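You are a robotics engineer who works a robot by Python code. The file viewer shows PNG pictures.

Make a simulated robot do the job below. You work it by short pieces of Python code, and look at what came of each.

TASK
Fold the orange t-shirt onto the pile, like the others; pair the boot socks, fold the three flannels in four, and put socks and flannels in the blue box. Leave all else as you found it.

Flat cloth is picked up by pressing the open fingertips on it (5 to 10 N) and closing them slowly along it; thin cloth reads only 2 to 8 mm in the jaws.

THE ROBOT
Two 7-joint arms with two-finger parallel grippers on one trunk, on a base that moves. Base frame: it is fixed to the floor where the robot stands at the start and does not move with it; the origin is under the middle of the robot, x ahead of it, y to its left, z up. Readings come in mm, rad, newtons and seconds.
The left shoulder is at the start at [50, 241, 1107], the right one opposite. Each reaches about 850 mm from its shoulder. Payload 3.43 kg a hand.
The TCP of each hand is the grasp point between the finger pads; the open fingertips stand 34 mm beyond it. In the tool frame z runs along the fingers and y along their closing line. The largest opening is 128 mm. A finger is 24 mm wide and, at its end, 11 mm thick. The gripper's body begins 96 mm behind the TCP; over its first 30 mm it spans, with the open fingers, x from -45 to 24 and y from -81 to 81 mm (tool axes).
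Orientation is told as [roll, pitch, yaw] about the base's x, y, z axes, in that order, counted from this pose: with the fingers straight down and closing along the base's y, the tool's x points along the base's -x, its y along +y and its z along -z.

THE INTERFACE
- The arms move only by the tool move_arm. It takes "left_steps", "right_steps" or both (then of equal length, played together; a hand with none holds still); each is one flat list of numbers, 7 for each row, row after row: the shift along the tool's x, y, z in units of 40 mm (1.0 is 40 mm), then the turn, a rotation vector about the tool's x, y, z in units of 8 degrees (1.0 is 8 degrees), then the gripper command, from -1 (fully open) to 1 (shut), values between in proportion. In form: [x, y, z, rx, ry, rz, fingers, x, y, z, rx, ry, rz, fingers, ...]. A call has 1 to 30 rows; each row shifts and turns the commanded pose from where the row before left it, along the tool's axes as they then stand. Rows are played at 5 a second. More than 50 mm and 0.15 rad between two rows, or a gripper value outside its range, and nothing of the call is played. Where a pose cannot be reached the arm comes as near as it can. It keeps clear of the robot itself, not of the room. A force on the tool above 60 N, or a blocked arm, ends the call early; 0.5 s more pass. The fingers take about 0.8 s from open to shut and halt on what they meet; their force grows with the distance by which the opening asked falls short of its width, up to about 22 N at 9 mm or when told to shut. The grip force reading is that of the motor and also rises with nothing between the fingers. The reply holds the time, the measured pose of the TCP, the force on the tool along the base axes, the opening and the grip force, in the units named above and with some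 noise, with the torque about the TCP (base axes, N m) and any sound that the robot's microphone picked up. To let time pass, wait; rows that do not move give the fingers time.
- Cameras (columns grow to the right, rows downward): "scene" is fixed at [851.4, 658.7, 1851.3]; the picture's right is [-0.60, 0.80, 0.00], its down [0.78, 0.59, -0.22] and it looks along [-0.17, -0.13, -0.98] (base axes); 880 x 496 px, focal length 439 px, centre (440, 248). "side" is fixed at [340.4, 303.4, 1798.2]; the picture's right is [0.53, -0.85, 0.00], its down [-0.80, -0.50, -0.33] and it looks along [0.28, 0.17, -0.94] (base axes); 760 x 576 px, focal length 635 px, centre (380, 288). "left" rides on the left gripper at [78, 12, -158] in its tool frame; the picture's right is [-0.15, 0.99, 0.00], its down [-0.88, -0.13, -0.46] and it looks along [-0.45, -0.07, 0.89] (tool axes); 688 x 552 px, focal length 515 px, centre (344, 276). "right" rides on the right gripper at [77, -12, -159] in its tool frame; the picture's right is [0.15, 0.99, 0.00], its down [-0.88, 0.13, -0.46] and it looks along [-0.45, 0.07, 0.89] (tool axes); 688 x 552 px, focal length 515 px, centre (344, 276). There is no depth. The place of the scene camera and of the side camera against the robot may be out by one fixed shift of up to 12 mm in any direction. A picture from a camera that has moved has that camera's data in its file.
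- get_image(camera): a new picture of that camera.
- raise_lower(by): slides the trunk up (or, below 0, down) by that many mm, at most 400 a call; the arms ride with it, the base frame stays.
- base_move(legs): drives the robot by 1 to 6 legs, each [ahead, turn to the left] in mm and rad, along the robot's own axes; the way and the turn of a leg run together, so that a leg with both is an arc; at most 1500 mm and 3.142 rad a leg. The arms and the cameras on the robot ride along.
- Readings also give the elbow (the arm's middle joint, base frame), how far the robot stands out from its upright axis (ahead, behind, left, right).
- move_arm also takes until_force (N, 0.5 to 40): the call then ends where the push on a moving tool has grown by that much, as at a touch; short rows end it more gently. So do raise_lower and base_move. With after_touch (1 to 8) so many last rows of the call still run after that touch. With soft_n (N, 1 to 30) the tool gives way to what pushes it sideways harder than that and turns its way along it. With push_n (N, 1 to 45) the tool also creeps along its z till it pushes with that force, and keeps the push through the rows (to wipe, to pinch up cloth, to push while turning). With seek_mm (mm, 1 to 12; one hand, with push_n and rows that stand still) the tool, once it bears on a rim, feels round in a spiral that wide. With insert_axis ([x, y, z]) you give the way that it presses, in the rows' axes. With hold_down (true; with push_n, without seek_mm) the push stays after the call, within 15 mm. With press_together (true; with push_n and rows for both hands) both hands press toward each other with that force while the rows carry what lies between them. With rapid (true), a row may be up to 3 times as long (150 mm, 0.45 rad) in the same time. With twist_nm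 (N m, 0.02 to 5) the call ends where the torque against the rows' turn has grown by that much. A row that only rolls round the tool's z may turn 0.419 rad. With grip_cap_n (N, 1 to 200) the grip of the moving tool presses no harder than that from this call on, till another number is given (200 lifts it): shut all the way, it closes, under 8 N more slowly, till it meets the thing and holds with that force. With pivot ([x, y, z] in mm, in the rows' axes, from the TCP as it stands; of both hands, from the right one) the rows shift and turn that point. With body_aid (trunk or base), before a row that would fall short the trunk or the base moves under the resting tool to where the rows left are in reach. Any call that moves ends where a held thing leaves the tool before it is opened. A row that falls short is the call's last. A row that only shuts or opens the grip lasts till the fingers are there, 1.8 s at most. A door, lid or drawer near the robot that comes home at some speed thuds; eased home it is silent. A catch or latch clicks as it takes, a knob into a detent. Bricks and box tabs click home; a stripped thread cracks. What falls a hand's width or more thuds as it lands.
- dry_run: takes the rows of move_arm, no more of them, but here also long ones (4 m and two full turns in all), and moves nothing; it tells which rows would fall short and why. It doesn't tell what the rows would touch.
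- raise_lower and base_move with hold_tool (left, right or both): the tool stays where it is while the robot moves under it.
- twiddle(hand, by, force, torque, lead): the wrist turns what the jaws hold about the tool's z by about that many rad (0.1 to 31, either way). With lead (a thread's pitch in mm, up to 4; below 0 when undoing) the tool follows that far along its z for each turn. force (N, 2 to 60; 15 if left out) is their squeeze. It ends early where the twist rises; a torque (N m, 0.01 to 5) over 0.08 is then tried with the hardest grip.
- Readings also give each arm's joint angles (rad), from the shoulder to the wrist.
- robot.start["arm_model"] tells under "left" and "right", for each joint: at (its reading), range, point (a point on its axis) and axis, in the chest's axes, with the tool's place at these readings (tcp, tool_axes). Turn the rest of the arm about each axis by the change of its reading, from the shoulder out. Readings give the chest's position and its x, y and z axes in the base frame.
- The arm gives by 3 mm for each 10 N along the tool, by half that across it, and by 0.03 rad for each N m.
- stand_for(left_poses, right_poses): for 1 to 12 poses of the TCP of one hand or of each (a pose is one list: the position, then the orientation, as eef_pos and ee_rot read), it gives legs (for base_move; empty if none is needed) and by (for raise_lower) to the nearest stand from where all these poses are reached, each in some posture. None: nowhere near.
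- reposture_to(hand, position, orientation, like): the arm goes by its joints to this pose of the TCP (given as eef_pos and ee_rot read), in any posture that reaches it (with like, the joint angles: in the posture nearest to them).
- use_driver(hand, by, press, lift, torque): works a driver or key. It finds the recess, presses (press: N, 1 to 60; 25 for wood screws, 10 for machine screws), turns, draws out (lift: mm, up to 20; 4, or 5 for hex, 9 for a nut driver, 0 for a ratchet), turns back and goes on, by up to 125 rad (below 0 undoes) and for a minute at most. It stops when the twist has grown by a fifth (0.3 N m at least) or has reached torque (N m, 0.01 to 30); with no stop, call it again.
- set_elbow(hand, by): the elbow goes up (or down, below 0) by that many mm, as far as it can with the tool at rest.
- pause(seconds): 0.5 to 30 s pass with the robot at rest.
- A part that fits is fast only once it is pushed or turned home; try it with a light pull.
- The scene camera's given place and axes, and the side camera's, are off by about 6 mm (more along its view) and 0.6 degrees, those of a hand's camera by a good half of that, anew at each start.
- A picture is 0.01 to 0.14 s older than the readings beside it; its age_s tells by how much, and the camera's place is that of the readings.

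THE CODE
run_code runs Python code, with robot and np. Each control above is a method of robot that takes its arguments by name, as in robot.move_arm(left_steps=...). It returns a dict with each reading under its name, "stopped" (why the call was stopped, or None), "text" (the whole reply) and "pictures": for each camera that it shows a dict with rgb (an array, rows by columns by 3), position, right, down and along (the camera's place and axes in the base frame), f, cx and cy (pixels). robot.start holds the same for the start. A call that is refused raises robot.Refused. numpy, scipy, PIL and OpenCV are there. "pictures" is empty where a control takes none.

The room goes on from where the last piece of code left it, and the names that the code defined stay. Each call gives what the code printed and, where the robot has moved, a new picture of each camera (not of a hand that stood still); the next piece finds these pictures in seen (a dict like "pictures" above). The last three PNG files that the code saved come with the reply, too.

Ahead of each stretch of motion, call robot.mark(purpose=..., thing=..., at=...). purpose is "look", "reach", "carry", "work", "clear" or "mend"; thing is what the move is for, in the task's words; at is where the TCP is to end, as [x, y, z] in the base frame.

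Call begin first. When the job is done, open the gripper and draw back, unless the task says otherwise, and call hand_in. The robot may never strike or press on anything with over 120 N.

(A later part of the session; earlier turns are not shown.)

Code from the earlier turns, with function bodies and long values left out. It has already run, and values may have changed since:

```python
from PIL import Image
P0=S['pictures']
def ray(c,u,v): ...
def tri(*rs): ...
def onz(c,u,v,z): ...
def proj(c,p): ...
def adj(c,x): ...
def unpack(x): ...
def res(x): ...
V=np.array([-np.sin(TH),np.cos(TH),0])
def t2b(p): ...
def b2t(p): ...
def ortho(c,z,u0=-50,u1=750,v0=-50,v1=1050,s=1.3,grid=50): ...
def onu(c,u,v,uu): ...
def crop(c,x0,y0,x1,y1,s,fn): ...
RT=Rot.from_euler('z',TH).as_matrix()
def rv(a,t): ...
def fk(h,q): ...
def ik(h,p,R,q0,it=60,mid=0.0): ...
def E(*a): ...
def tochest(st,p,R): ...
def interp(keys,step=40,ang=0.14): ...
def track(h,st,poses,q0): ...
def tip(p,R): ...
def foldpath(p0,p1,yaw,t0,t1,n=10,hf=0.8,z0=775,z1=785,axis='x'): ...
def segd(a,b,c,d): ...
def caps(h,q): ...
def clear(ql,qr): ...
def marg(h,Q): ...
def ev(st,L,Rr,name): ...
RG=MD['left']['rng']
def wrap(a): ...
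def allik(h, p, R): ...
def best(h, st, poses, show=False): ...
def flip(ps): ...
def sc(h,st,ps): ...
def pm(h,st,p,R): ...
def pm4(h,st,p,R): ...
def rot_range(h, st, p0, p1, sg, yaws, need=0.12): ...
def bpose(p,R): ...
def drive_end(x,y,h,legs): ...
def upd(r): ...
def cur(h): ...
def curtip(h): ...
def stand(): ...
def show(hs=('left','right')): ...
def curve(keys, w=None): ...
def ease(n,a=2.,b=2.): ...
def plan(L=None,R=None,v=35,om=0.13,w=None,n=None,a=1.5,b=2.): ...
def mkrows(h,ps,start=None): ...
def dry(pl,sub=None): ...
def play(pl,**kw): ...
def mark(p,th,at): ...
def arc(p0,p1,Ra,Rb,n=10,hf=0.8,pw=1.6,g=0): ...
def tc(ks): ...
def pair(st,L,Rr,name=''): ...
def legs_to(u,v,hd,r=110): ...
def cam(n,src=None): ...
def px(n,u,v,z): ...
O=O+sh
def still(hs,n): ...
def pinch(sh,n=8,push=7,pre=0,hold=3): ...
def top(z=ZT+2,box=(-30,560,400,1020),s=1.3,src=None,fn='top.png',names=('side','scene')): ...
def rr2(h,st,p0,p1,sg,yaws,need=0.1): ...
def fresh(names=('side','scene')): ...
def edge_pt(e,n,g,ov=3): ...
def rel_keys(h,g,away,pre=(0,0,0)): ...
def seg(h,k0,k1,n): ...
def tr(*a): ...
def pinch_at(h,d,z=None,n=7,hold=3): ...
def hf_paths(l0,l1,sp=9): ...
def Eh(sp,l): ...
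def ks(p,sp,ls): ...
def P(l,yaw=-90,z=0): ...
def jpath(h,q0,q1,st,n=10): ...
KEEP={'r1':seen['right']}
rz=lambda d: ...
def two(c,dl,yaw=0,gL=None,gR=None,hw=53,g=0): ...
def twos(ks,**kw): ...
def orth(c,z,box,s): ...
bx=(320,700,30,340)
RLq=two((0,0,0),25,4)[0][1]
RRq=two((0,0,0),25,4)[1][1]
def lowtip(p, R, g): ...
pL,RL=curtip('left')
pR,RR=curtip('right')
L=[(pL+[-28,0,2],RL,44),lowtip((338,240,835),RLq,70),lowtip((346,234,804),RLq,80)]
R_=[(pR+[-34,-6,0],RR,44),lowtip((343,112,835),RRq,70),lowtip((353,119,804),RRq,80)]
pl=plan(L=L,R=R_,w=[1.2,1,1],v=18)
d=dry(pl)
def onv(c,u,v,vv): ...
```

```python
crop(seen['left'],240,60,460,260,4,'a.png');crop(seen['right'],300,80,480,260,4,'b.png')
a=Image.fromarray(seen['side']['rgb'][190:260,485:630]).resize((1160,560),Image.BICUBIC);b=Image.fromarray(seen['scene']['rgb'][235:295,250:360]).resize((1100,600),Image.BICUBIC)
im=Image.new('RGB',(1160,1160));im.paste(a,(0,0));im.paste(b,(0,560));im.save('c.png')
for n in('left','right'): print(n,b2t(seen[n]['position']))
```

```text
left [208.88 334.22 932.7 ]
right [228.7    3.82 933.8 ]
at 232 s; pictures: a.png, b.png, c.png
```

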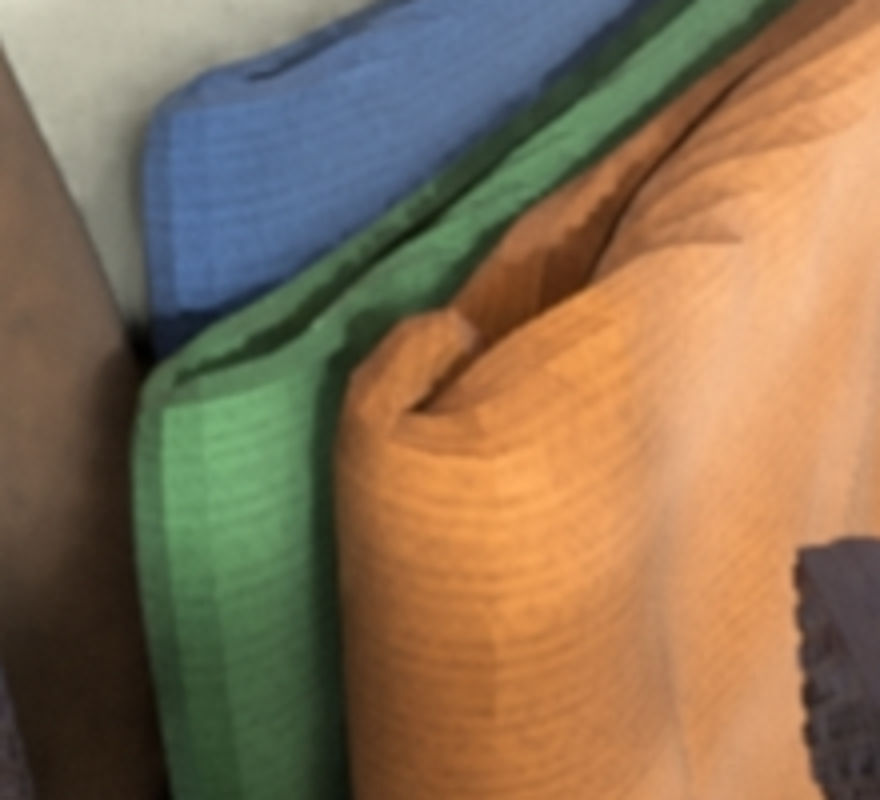

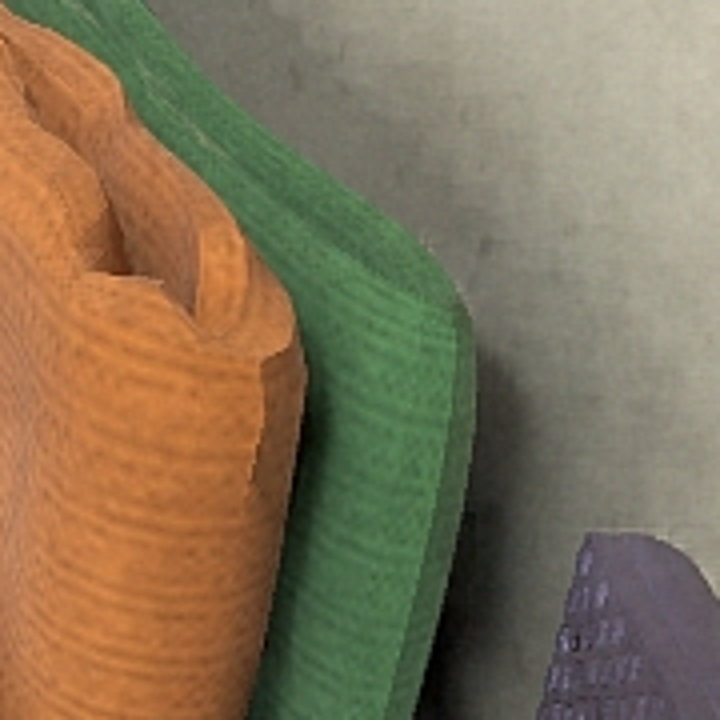

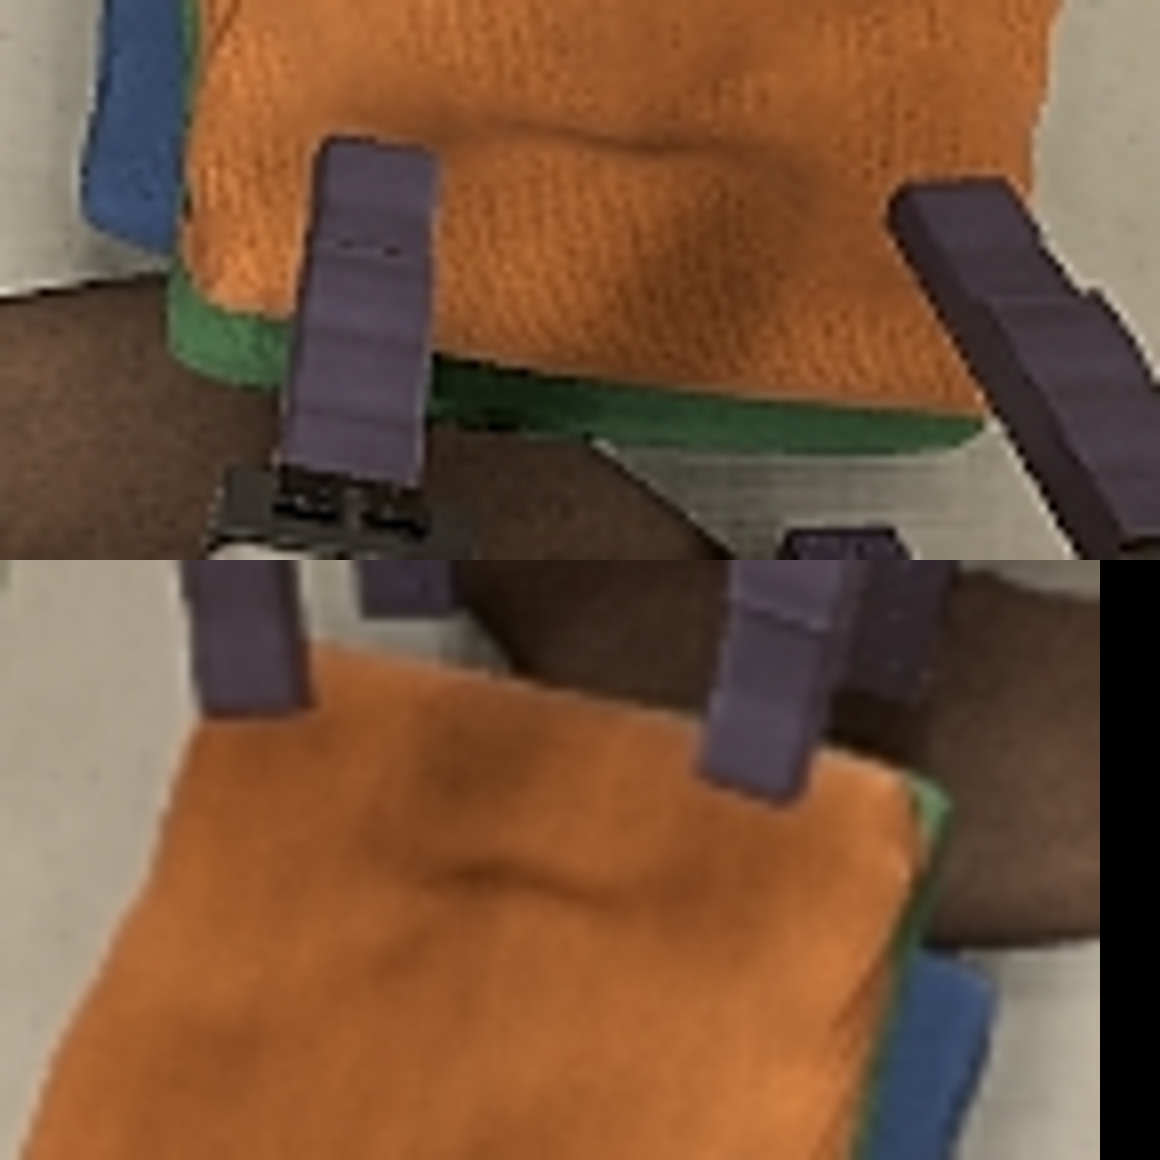

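```python
print(tr(('left',281,161),('scene',344.5,258.5),('side',506.5,233)))
L=[lowtip((424,242,804),RLq,80)];R_=[lowtip((433,127,804),RRq,80)]
pl=plan(L=L,R=R_,v=8);d=dry(pl)
if 'fall short' not in d['text']:
    mark('mend','pile',tip(*R_[-1][:2])[0]);play(pl,until_force=15);show();f=fresh()
    Image.fromarray(np.vstack([np.hstack([orth(dict(cam(n),rgb=P0[n]['rgb']),805,bx,2) for n in('side','scene')]),np.hstack([orth(cam(n,f),805,bx,2) for n in('side','scene')])])).save('top.png')
```

```text
(array([373.27, 256.14, 810.34]), [3.9, 3.6, 2.3])
dry 12 rows: every row is in reach
["left joints allow a turn about the tool's z of: [4.014, -2.967]", "right joints allow a turn about the tool's z of: [2.793, -3.665]"]
miss {'left': [-1.0, 0.4, -0.4], 'right': [-0.6, 0.0, 0.1]}
t 236.0 stopped None stand [-192.78  258.56    2.05 1105.4 ]
  left tip [441.68 243.35 838.98] z [ 0.88 -0.11 -0.47] x [ 0.08  0.99 -0.07] F [ 4.4  -0.22  0.2 ] gap 79.0 gf 0.1 q [ 1.14  0.23 -1.51  1.64  0.08 -1.27 -0.07]
  right tip [451.06 128.67 839.43] z [ 0.86  0.21 -0.47] x [ 0.21 -0.98 -0.07] F [ 1.04  1.83 -0.7 ] gap 79.0 gf 0.1 q [ 0.72  0.72 -0.97  1.91  0.17 -0.96 -0.55]
at 236 s; pictures: scene, right, left, side, top.png
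```

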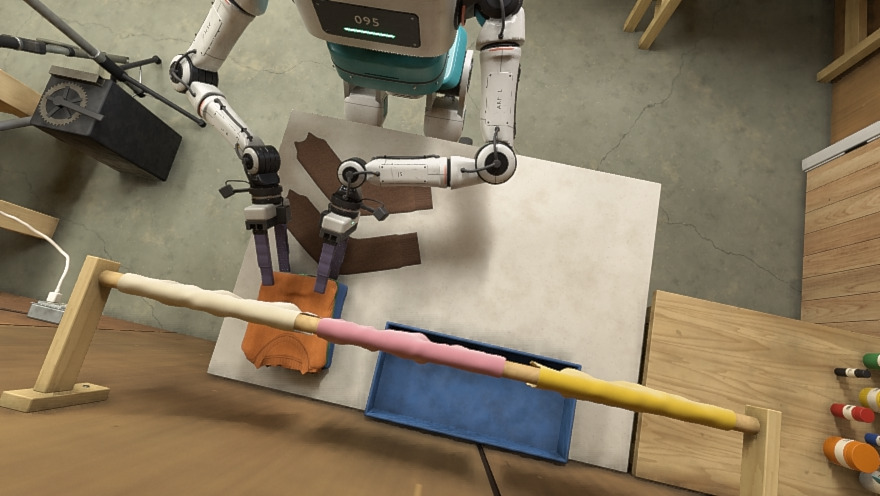

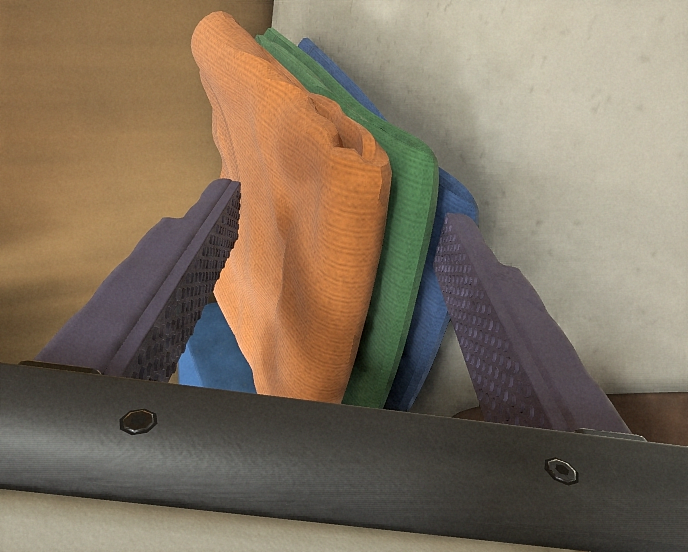

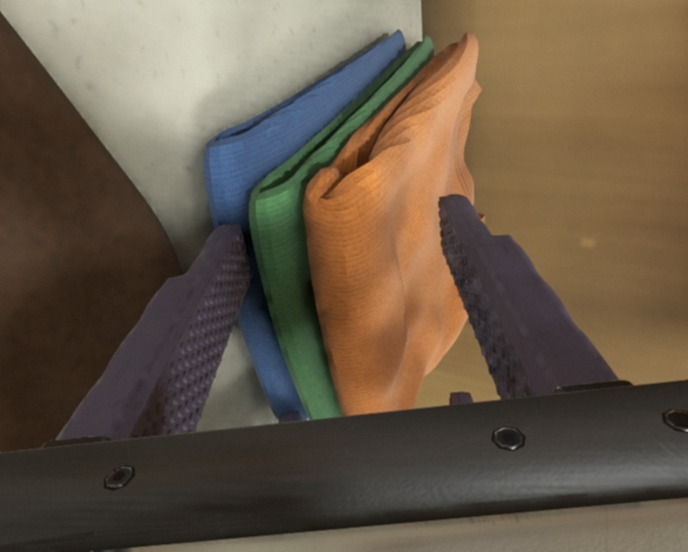

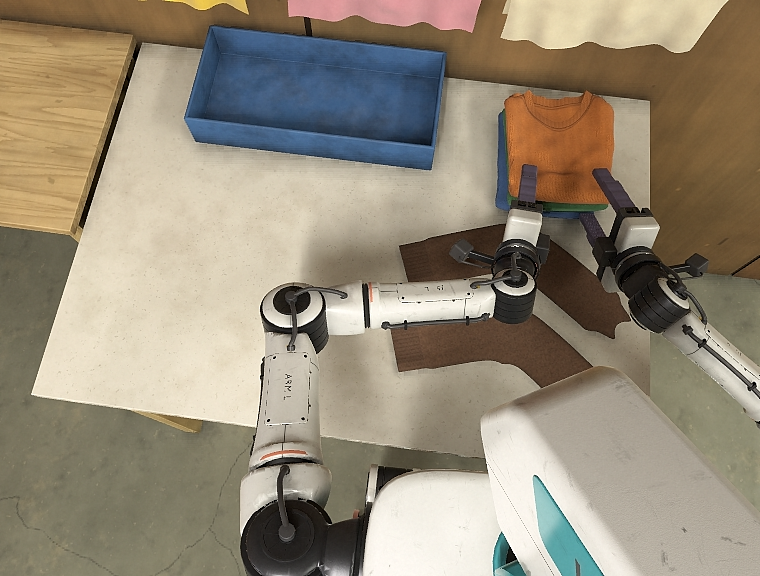

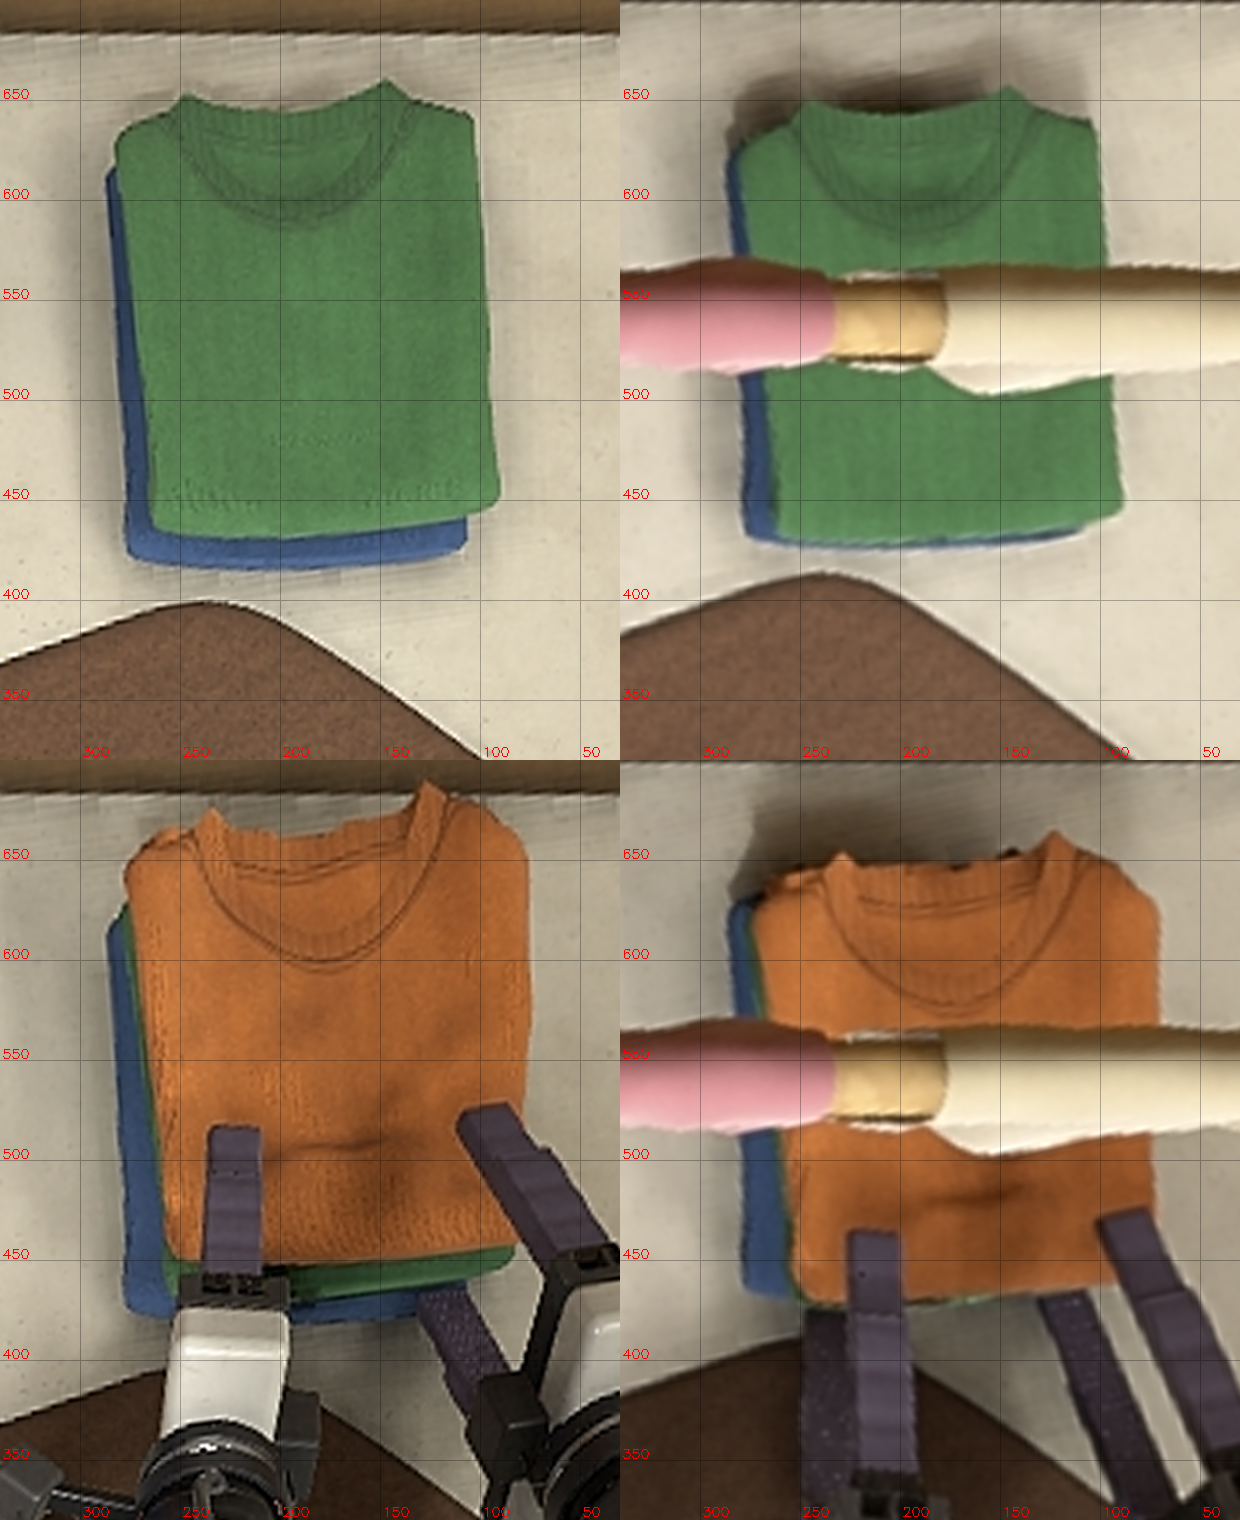

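```python
show(['left','right'])
```

```text
t 236.0 stopped None stand [-192.78  258.56    2.05 1105.4 ]
  left tip [441.68 243.35 838.98] z [ 0.88 -0.11 -0.47] x [ 0.08  0.99 -0.07] F [ 4.4  -0.22  0.2 ] gap 79.0 gf 0.1 q [ 1.14  0.23 -1.51  1.64  0.08 -1.27 -0.07]
  right tip [451.06 128.67 839.43] z [ 0.86  0.21 -0.47] x [ 0.21 -0.98 -0.07] F [ 1.04  1.83 -0.7 ] gap 79.0 gf 0.1 q [ 0.72  0.72 -0.97  1.91  0.17 -0.96 -0.55]
at 236 s; pictures: none, as the robot has not moved
```

```python
S=fresh(('side','scene','left','right'))
Image.fromarray(S['scene']['rgb']).resize((1760,992),Image.BICUBIC).save('a.png')
Image.fromarray(S['side']['rgb']).resize((1520,1152),Image.BICUBIC).save('b.png')
top(z=786,box=(-30,720,-30,1020),s=1.0,src=S)
```

```text
at 236 s; pictures: a.png, b.png
```

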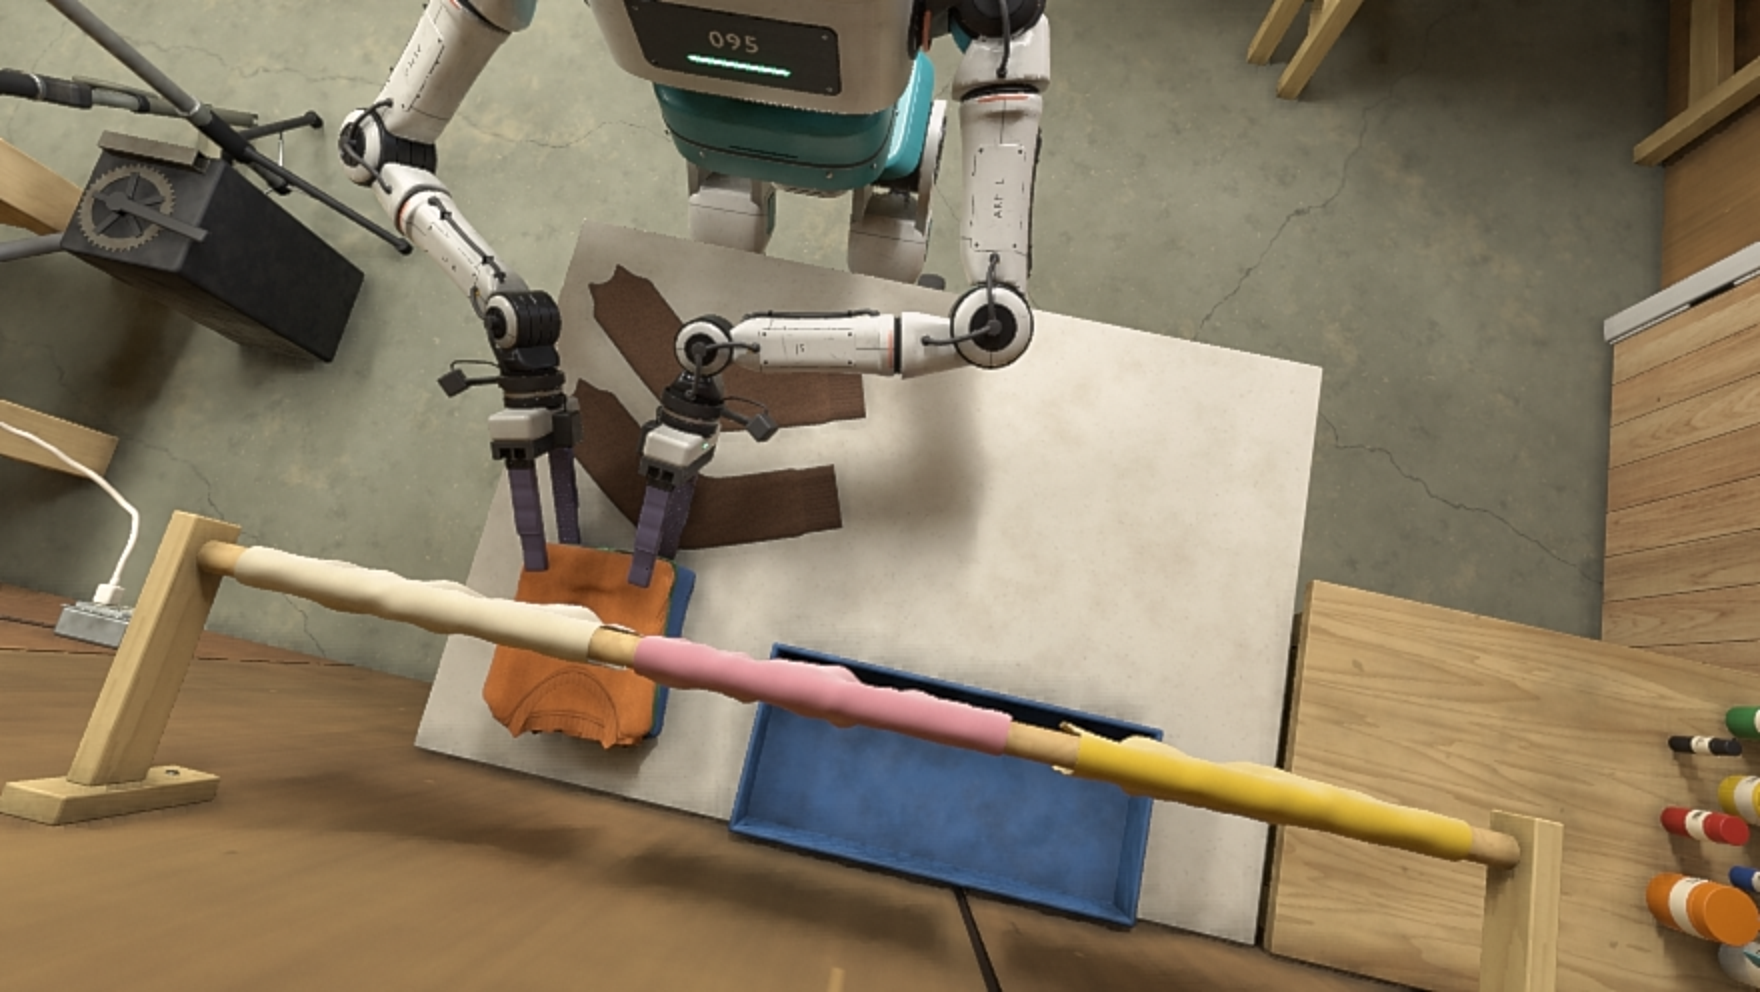

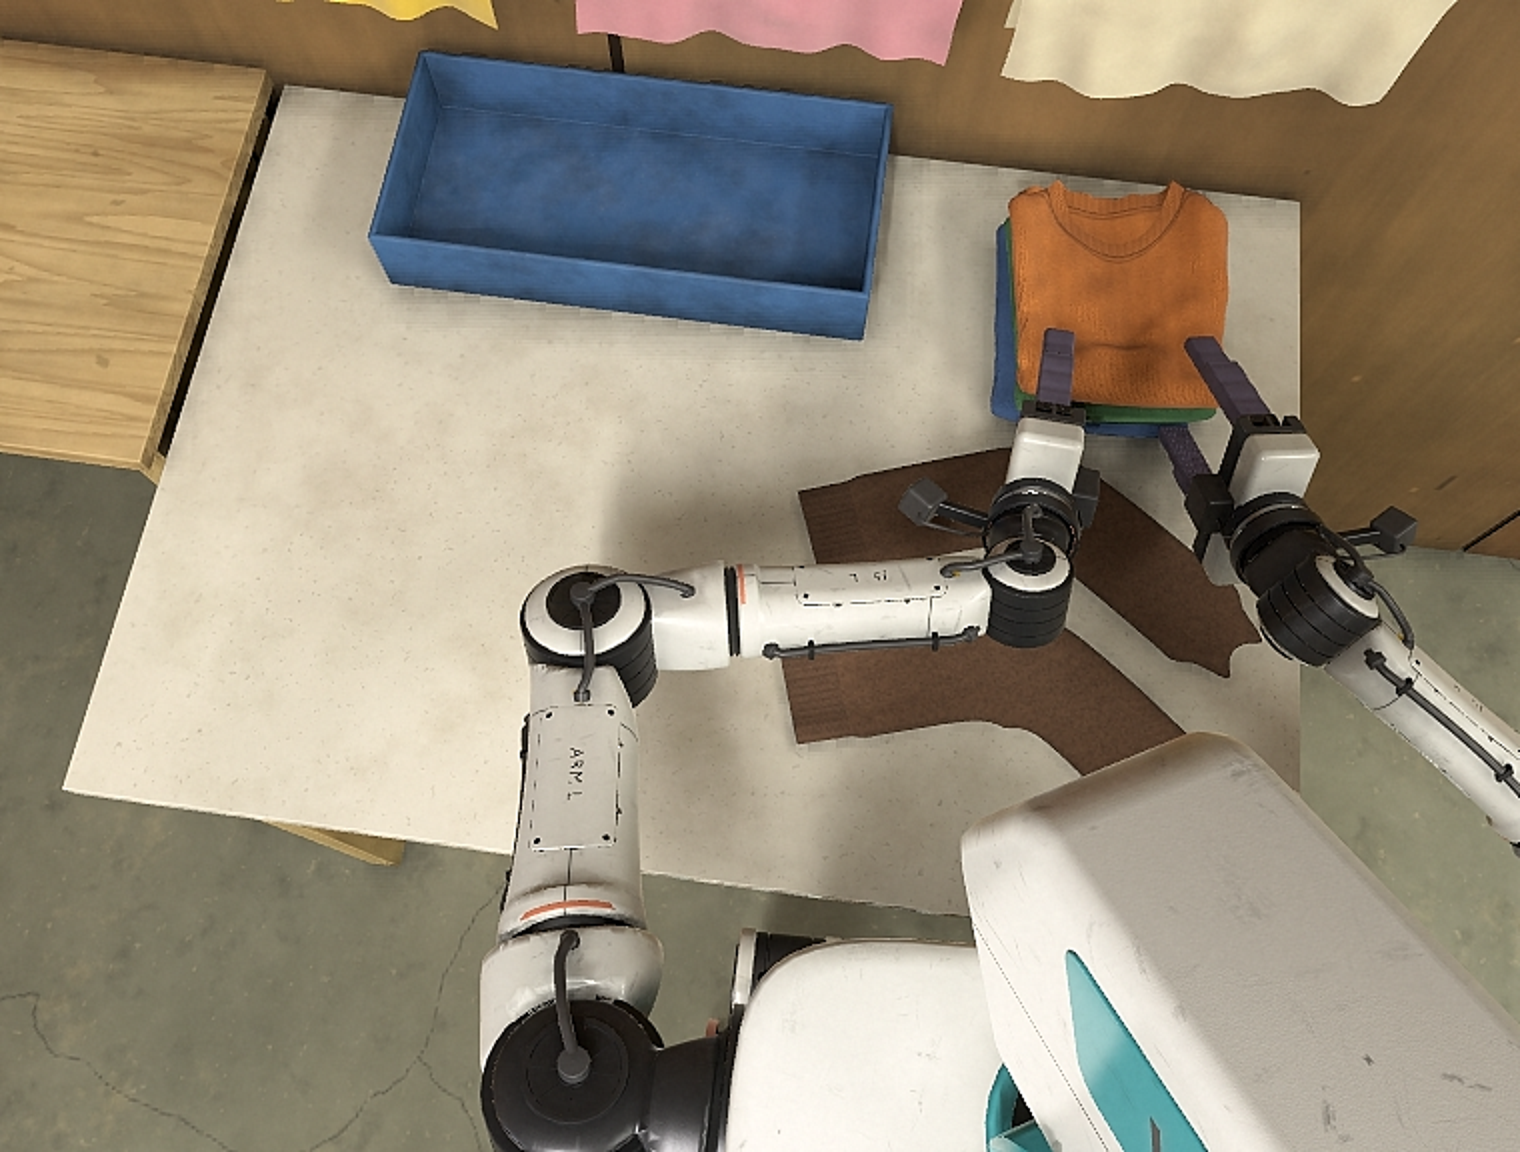

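```python
top(z=786,box=(0,450,0,470),s=2.0,src=P0,fn='t0.png')
print(P0.keys(), type(KEEP), KEEP.keys() if isinstance(KEEP,dict) else len(KEEP))
```

```text
dict_keys(['scene', 'right', 'left', 'side']) <class 'dict'> dict_keys(['r1', 'r2', 'l3', 'r3', 'l4'])
at 236 s; pictures: t0.png
```

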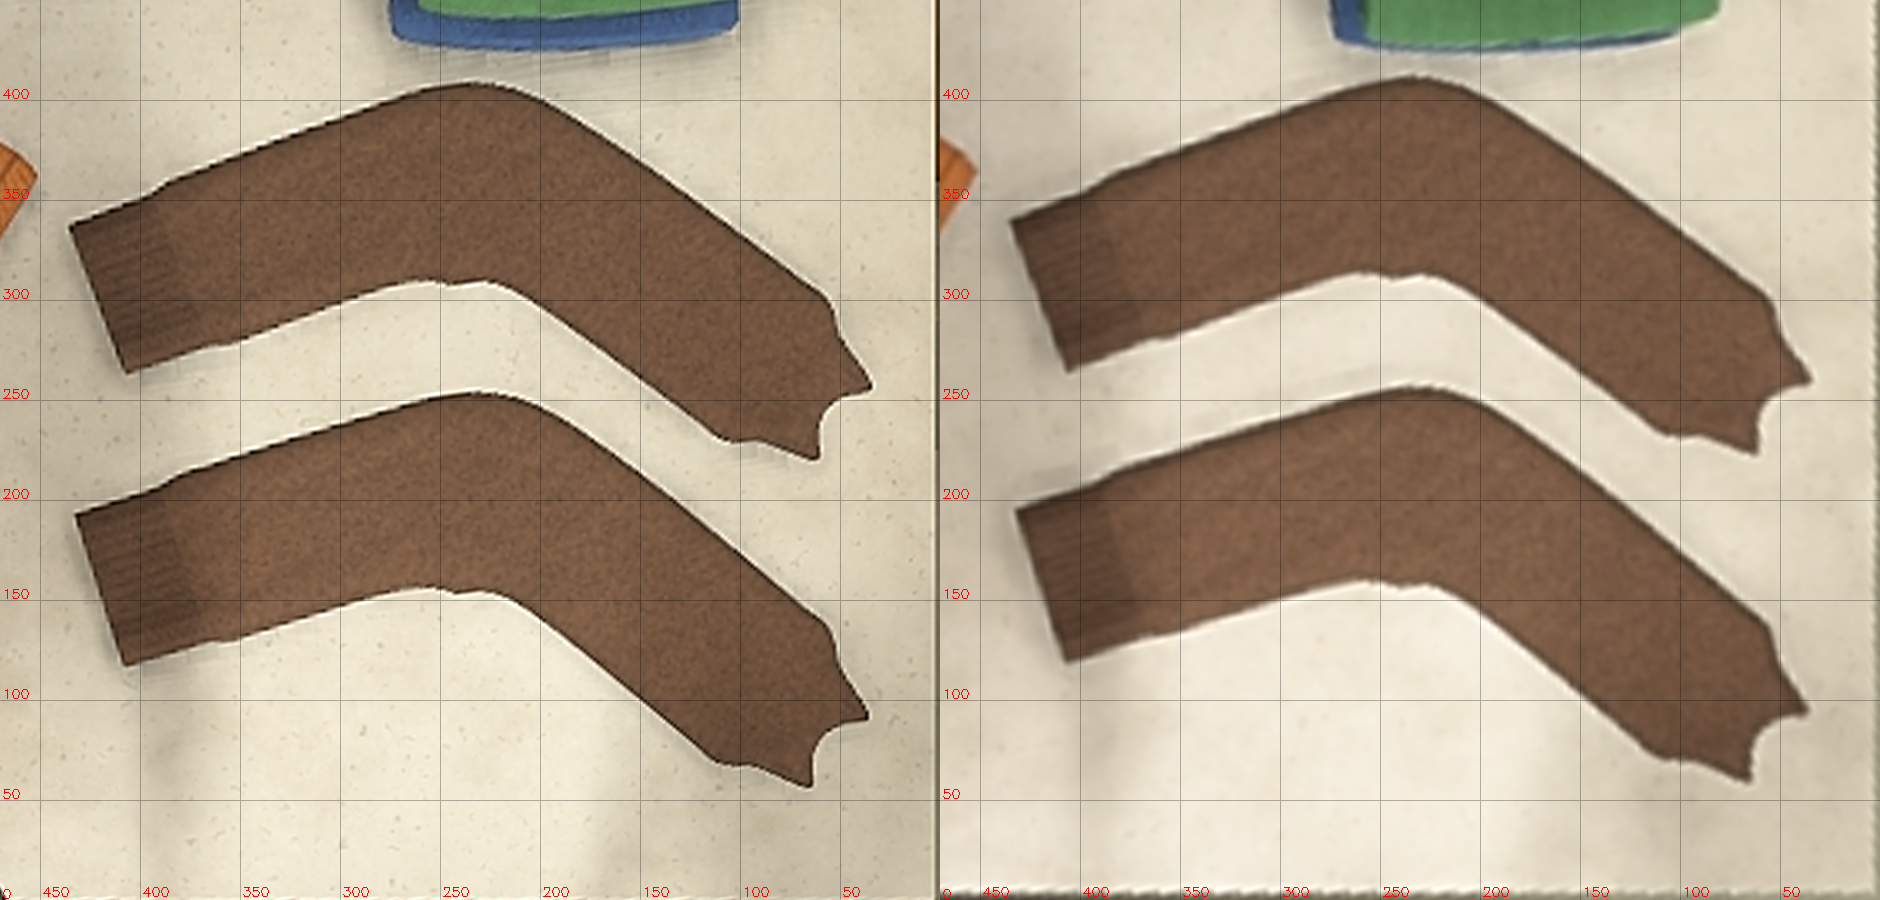

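```python
print(robot.start['text'][:3000])
st=stand()
def sockkeys(yl,yr,ll=0,lr=0):
    L=[(np.array([305,410,785.]),E('z',yl,'y',-ll)),(np.array([220,410,890.]),E('z',yl,'y',-ll)),(np.array([159,408,795.]),E('z',yl,'y',-ll))]
    R=[(np.array([255,66,785.]),E('z',yr,'y',-lr)),(np.array([160,68,890.]),E('z',yr,'y',-lr)),(np.array([92,68,795.]),E('z',yr,'y',-lr))]
    return L,R
for z in (1105,1180,1250,1320):
    L,R=sockkeys(20.7,-36)
    s=(st[0],st[1],st[2],z)
    pair(s,interp(L),interp(R),str(z))
print(RG)
```

```text
time_s: 0.0
left_eef_pos: [339.3, 377.3, 1002.1]
left_ee_rot: [0.0, 0.0, 0.0]
left_force: [0.0, 0.0, 0.0]
left_moment: [0.0, 0.0, 0.0]
left_finger_gap: 128.0
left_gripper_force: 0.0
left_joint angles: [-0.019, 2.046, 0.204, 2.072, 2.072, -1.494, 0.536]
left_elbow: [72.0, 515.0, 1251.0]
right_eef_pos: [437.9, 48.9, 920.8]
right_ee_rot: [0.0, -0.002, 0.0]
right_force: [0.0, 0.0, 0.0]
right_moment: [0.0, 0.0, 0.0]
right_finger_gap: 128.0
right_gripper_force: 0.2
right_joint angles: [1.599, 0.058, -1.447, 1.431, -1.56, 1.7, -1.766]
right_elbow: [360.0, -239.0, 1118.0]
trunk travel left (down, up): [-278.0, 123.0]
robot x, y, heading: [-0.8, -2.4, 0.003]
stands out: [480.0, 280.0, 590.0, 300.0]
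chest position: [-0.0, 0.0, 1106.7]
chest axes: [[1.0, 0.0, 0.0], [0.0, 1.0, 0.0], [0.0, 0.0, 1.0]]
1105 {'left': [0.37, 0.37, 0.37, 0.37], 'right': [0.03, 0.03, 0.03, 0.03]} clear 153.698893804896
1180 {'left': [0.44, 0.44, 0.44, 0.44], 'right': [0.11, 0.11, 0.11, 0.11]} clear 153.71243351620478
1250 {'left': [0.55, 0.55, 0.55, 0.55], 'right': [0.25, 0.25, 0.25, 0.25]} clear 153.72346147548495
1320 {'left': [0.71, 0.71, 0.71, 0.71], 'right': [0.4, 0.4, 0.4, 0.4]} clear 153.73507296049058
[[-1.15  2.97]
 [-0.4   2.57]
 [-2.57  2.57]
 [ 0.03  2.51]
 [-2.86  2.86]
 [-2.01  2.01]
 [-3.    3.  ]]
at 236 s; pictures: none, as the robot has not moved
```

```python
def railkeys(vc,lean,half=95,sp=6):
    out=[]
    for sg,yaw in((1,-90),(-1,90)):
        R=E('z',yaw,'x',-sg*sp,'y',-lean)
        out.append([(np.array([530,vc+sg*half,1245.]),R),(np.array([480,vc+sg*half,1350.]),R),(np.array([380,vc+sg*half,1350.]),R)])
    return out
for s0,vc in (((st[0],st[1],st[2],1225),205),((-195,640,0,1225),492),((-195,640,0,1225),795),((-195,640,-10,1225),492),((-195,640,10,1225),795)):
    for lean in (15,30,45,60):
        L,R=railkeys(vc,lean);pair(s0,interp(L),interp(R),f'{s0[1]:.0f} {s0[2]:.0f} {vc} {lean}')
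for k,c in KEEP.items(): print(k,b2t(c['position']),RT.T@np.array(c['along']))
ims=[KEEP[k]['rgb'] for k in KEEP]+[S['left']['rgb']]
Image.fromarray(np.vstack([np.hstack(ims[:3]),np.hstack(ims[3:6])])).save('k.png')
```

```text
259 2 205 15 {'left': [-9, -9, -9, -9], 'right': [-9, -9, -9, -9]} clear None
259 2 205 30 {'left': [-9, -9, -9, -9], 'right': [0.45, 0.45, 0.45, 0.45]} clear None
259 2 205 45 {'left': [0.5, 0.41, 0.41, 0.5], 'right': [0.56, 0.49, 0.49, 0.56]} clear 134.44941461993488
259 2 205 60 {'left': [0.64, 0.28, 0.28, 0.64], 'right': [0.61, 0.37, 0.37, 0.61]} clear 134.4201327763865
640 0 492 15 {'left': [-9, -9, -9, -9], 'right': [-9, -9, -9, -9]} clear None
640 0 492 30 {'left': [-9, -9, -9, -9], 'right': [0.31, 0.31, 0.31, 0.31]} clear None
640 0 492 45 {'left': [0.2, 0.2, 0.2, 0.2], 'right': [0.57, 0.57, 0.57, 0.57]} clear 134.46028209246998
640 0 492 60 {'left': [0.43, 0.24, 0.24, 0.43], 'right': [0.63, 0.57, 0.57, 0.63]} clear 134.43773730798276
640 0 795 15 {'left': [-9, -9, -9, -9], 'right': [-9, -9, -9, -9]} clear None
640 0 795 30 {'left': [0.29, 0.29, 0.29, 0.29], 'right': [-9, -9, -9, -9]} clear None
640 0 795 45 {'left': [0.56, 0.56, 0.56, 0.56], 'right': [0.16, 0.16, 0.16, 0.16]} clear 134.47791403277296
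640 0 795 60 {'left': [0.64, 0.58, 0.58, 0.64], 'right': [0.41, 0.24, 0.24, 0.41]} clear 134.45399524242507
640 -10 492 15 {'left': [-9, -9, -9, -9], 'right': [-9, -9, -9, -9]} clear None
640 -10 492 30 {'left': [-9, -9, -9, -9], 'right': [-9, -9, -9, -9]} clear None
640 -10 492 45 {'left': [0.53, 0.28, 0.28, 0.53], 'right': [0.66, 0.66, 0.66, 0.66]} clear 134.46174440404738
640 -10 492 60 {'left': [0.56, 0.15, 0.15, 0.56], 'right': [0.78, 0.61, 0.61, 0.78]} clear 134.44184793730156
640 10 795 15 {'left': [-9, -9, -9, -9], 'right': [-9, -9, -9, -9]} clear None
640 10 795 30 {'left': [-9, -9, -9, -9], 'right': [-9, -9, -9, -9]} clear None
640 10 795 45 {'left': [0.66, 0.66, 0.66, 0.66], 'right': [0.5, 0.28, 0.28, 0.5]} clear 134.46448278806847
640 10 795 60 {'left': [0.78, 0.63, 0.63, 0.78], 'right': [0.55, 0.15, 0.15, 0.55]} clear 134.43166968948793
r1 [-299.07  645.9   809.4 ] [ 0.87  0.48 -0.13]
r2 [-200.39  819.41  788.4 ] [ 0.89 -0.45  0.02]
l3 [-254.34  920.08  806.7 ] [ 0.79 -0.6  -0.11]
r3 [-259.3   569.34  806.1 ] [ 0.82  0.57 -0.11]
l4 [-182.94  899.92  808.2 ] [ 0.8  -0.59 -0.11]
at 236 s; pictures: none, as the robot has not moved
```

View k.png

```text
The path k.png is not an absolute path, it should start with `/`. Maybe you meant /k.png?
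```

```python
import os;print(os.getcwd())
Image.fromarray(np.hstack([KEEP['r1']['rgb'],KEEP['r2']['rgb']])).save('k1.png')
Image.fromarray(np.hstack([KEEP['l3']['rgb'],KEEP['r3']['rgb']])).save('k2.png')
Image.fromarray(np.hstack([S['left']['rgb'],S['right']['rgb']])).save('k3.png')
```

```text
/workdir/runs/start0
at 236 s; pictures: k1.png, k2.png, k3.png
```

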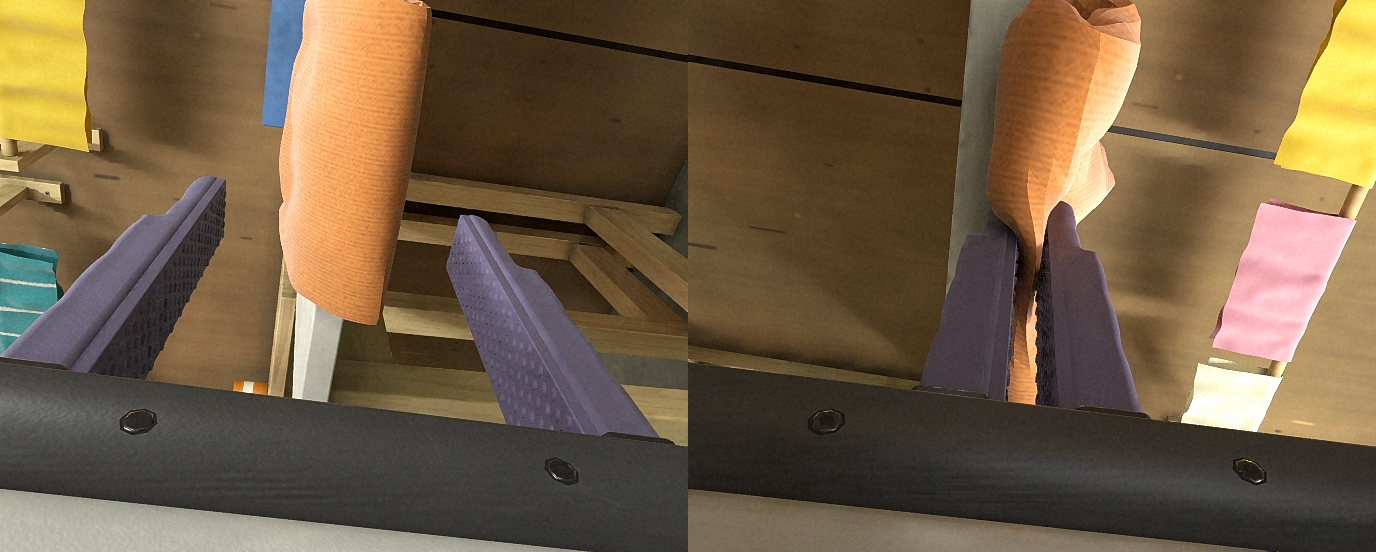

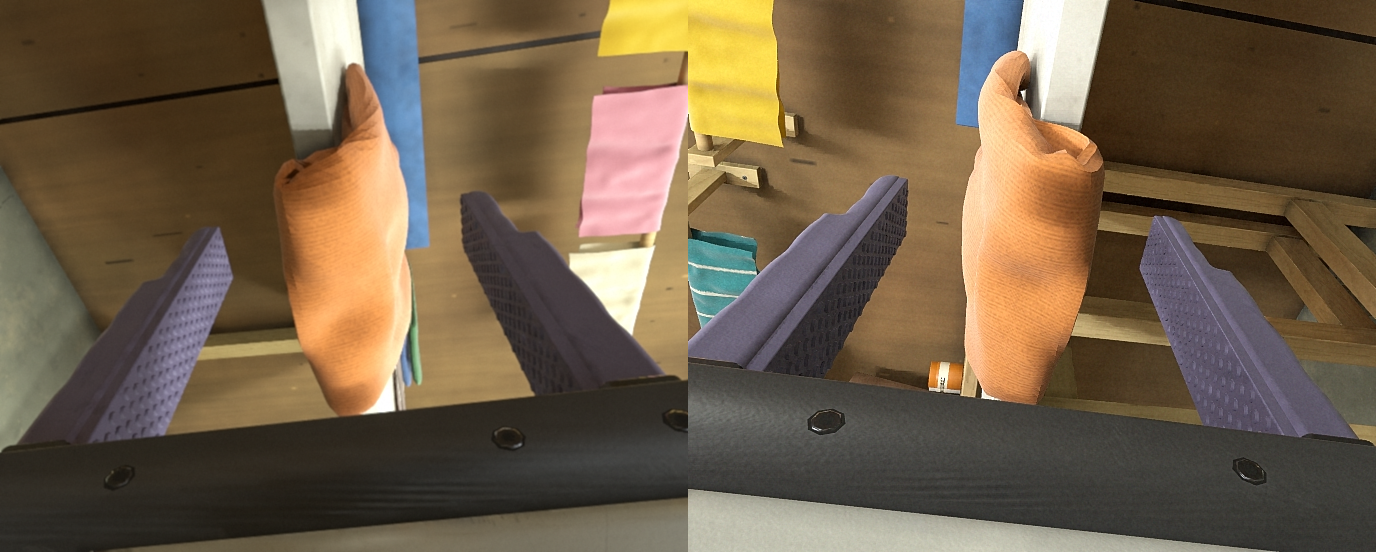

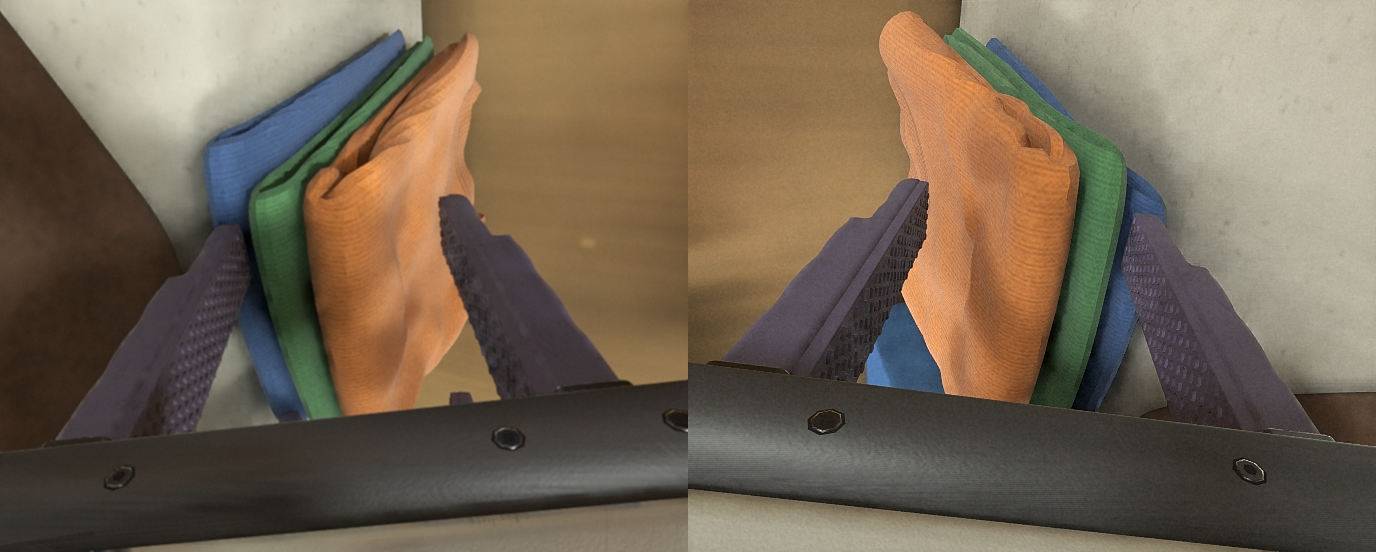

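```python
def PR(n,lean=0,flip=False,ly=0):
    # closing along n (2D), wrist leaning toward n by lean; ly = extra lean of the wrist toward -u
    n=np.array(n,float);n/=np.linalg.norm(n);yaw=np.degrees(np.arctan2(n[1],n[0]))-90
    R=E('z',180 if flip else 0,'x',-lean,'z',yaw,'y',-ly);return R
nc=np.array([-.354,.935,0]);nt=np.array([-.575,-.818,0])
RLs=PR(nc[:2],6,True);RRs=PR(nt[:2],6,False)
print(RLs,RRs,sep='\n')
pl0,R0l=curtip('left');pr0,R0r=curtip('right')
mark('clear','orange t-shirt',pl0-64*R0l[:,2])
pl=plan(L=[(pl0-32*R0l[:,2],R0l,80)],R=[(pr0-32*R0r[:,2],R0r,80)],v=16)
play(pl)
upd(robot.raise_lower(by=118));show()
g=34
pc=np.array([300.5,420.7,0])-nc*(g/2-3);pt=np.array([246,55,0])-nt*(g/2-4)
pl=plan(L=[(pc+[15,-15,880],RLs,g),(pc+[0,0,800],RLs,g)],R=[(pt+[15,0,880],RRs,g),(pt+[0,0,800],RRs,g)],v=40,om=.14)
dry(pl)
```

```text
[[ 0.94  0.35  0.04]
 [ 0.35 -0.93 -0.1 ]
 [ 0.    0.1  -0.99]]
[[ 0.82 -0.57  0.06]
 [-0.58 -0.81  0.09]
 [ 0.   -0.1  -0.99]]
["left joints allow a turn about the tool's z of: [4.014, -2.967]", "right joints allow a turn about the tool's z of: [2.793, -3.665]"]
miss {'left': [-0.5, -0.0, -0.3], 'right': [0.2, -0.6, -0.3]}
t 239.1 stopped None stand [-192.78  258.56    2.05 1222.9 ]
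  left tip [413.41 247.03 971.28] z [ 0.88 -0.11 -0.47] x [ 0.08  0.99 -0.07] F [ 5.44  0.41 -0.7 ] gap 79.0 gf 0.1 q [ 1.14  0.27 -1.5   1.77  0.09 -1.37 -0.06]
  right tip [423.94 121.52 970.87] z [ 0.86  0.21 -0.47] x [ 0.21 -0.98 -0.07] F [ 1.88  2.23 -1.  ] gap 79.0 gf 0.2 q [ 0.71  0.79 -0.97  2.04  0.18 -1.02 -0.51]
dry 15 rows: every row is in reach
at 239 s; pictures: scene, right, left, side
```

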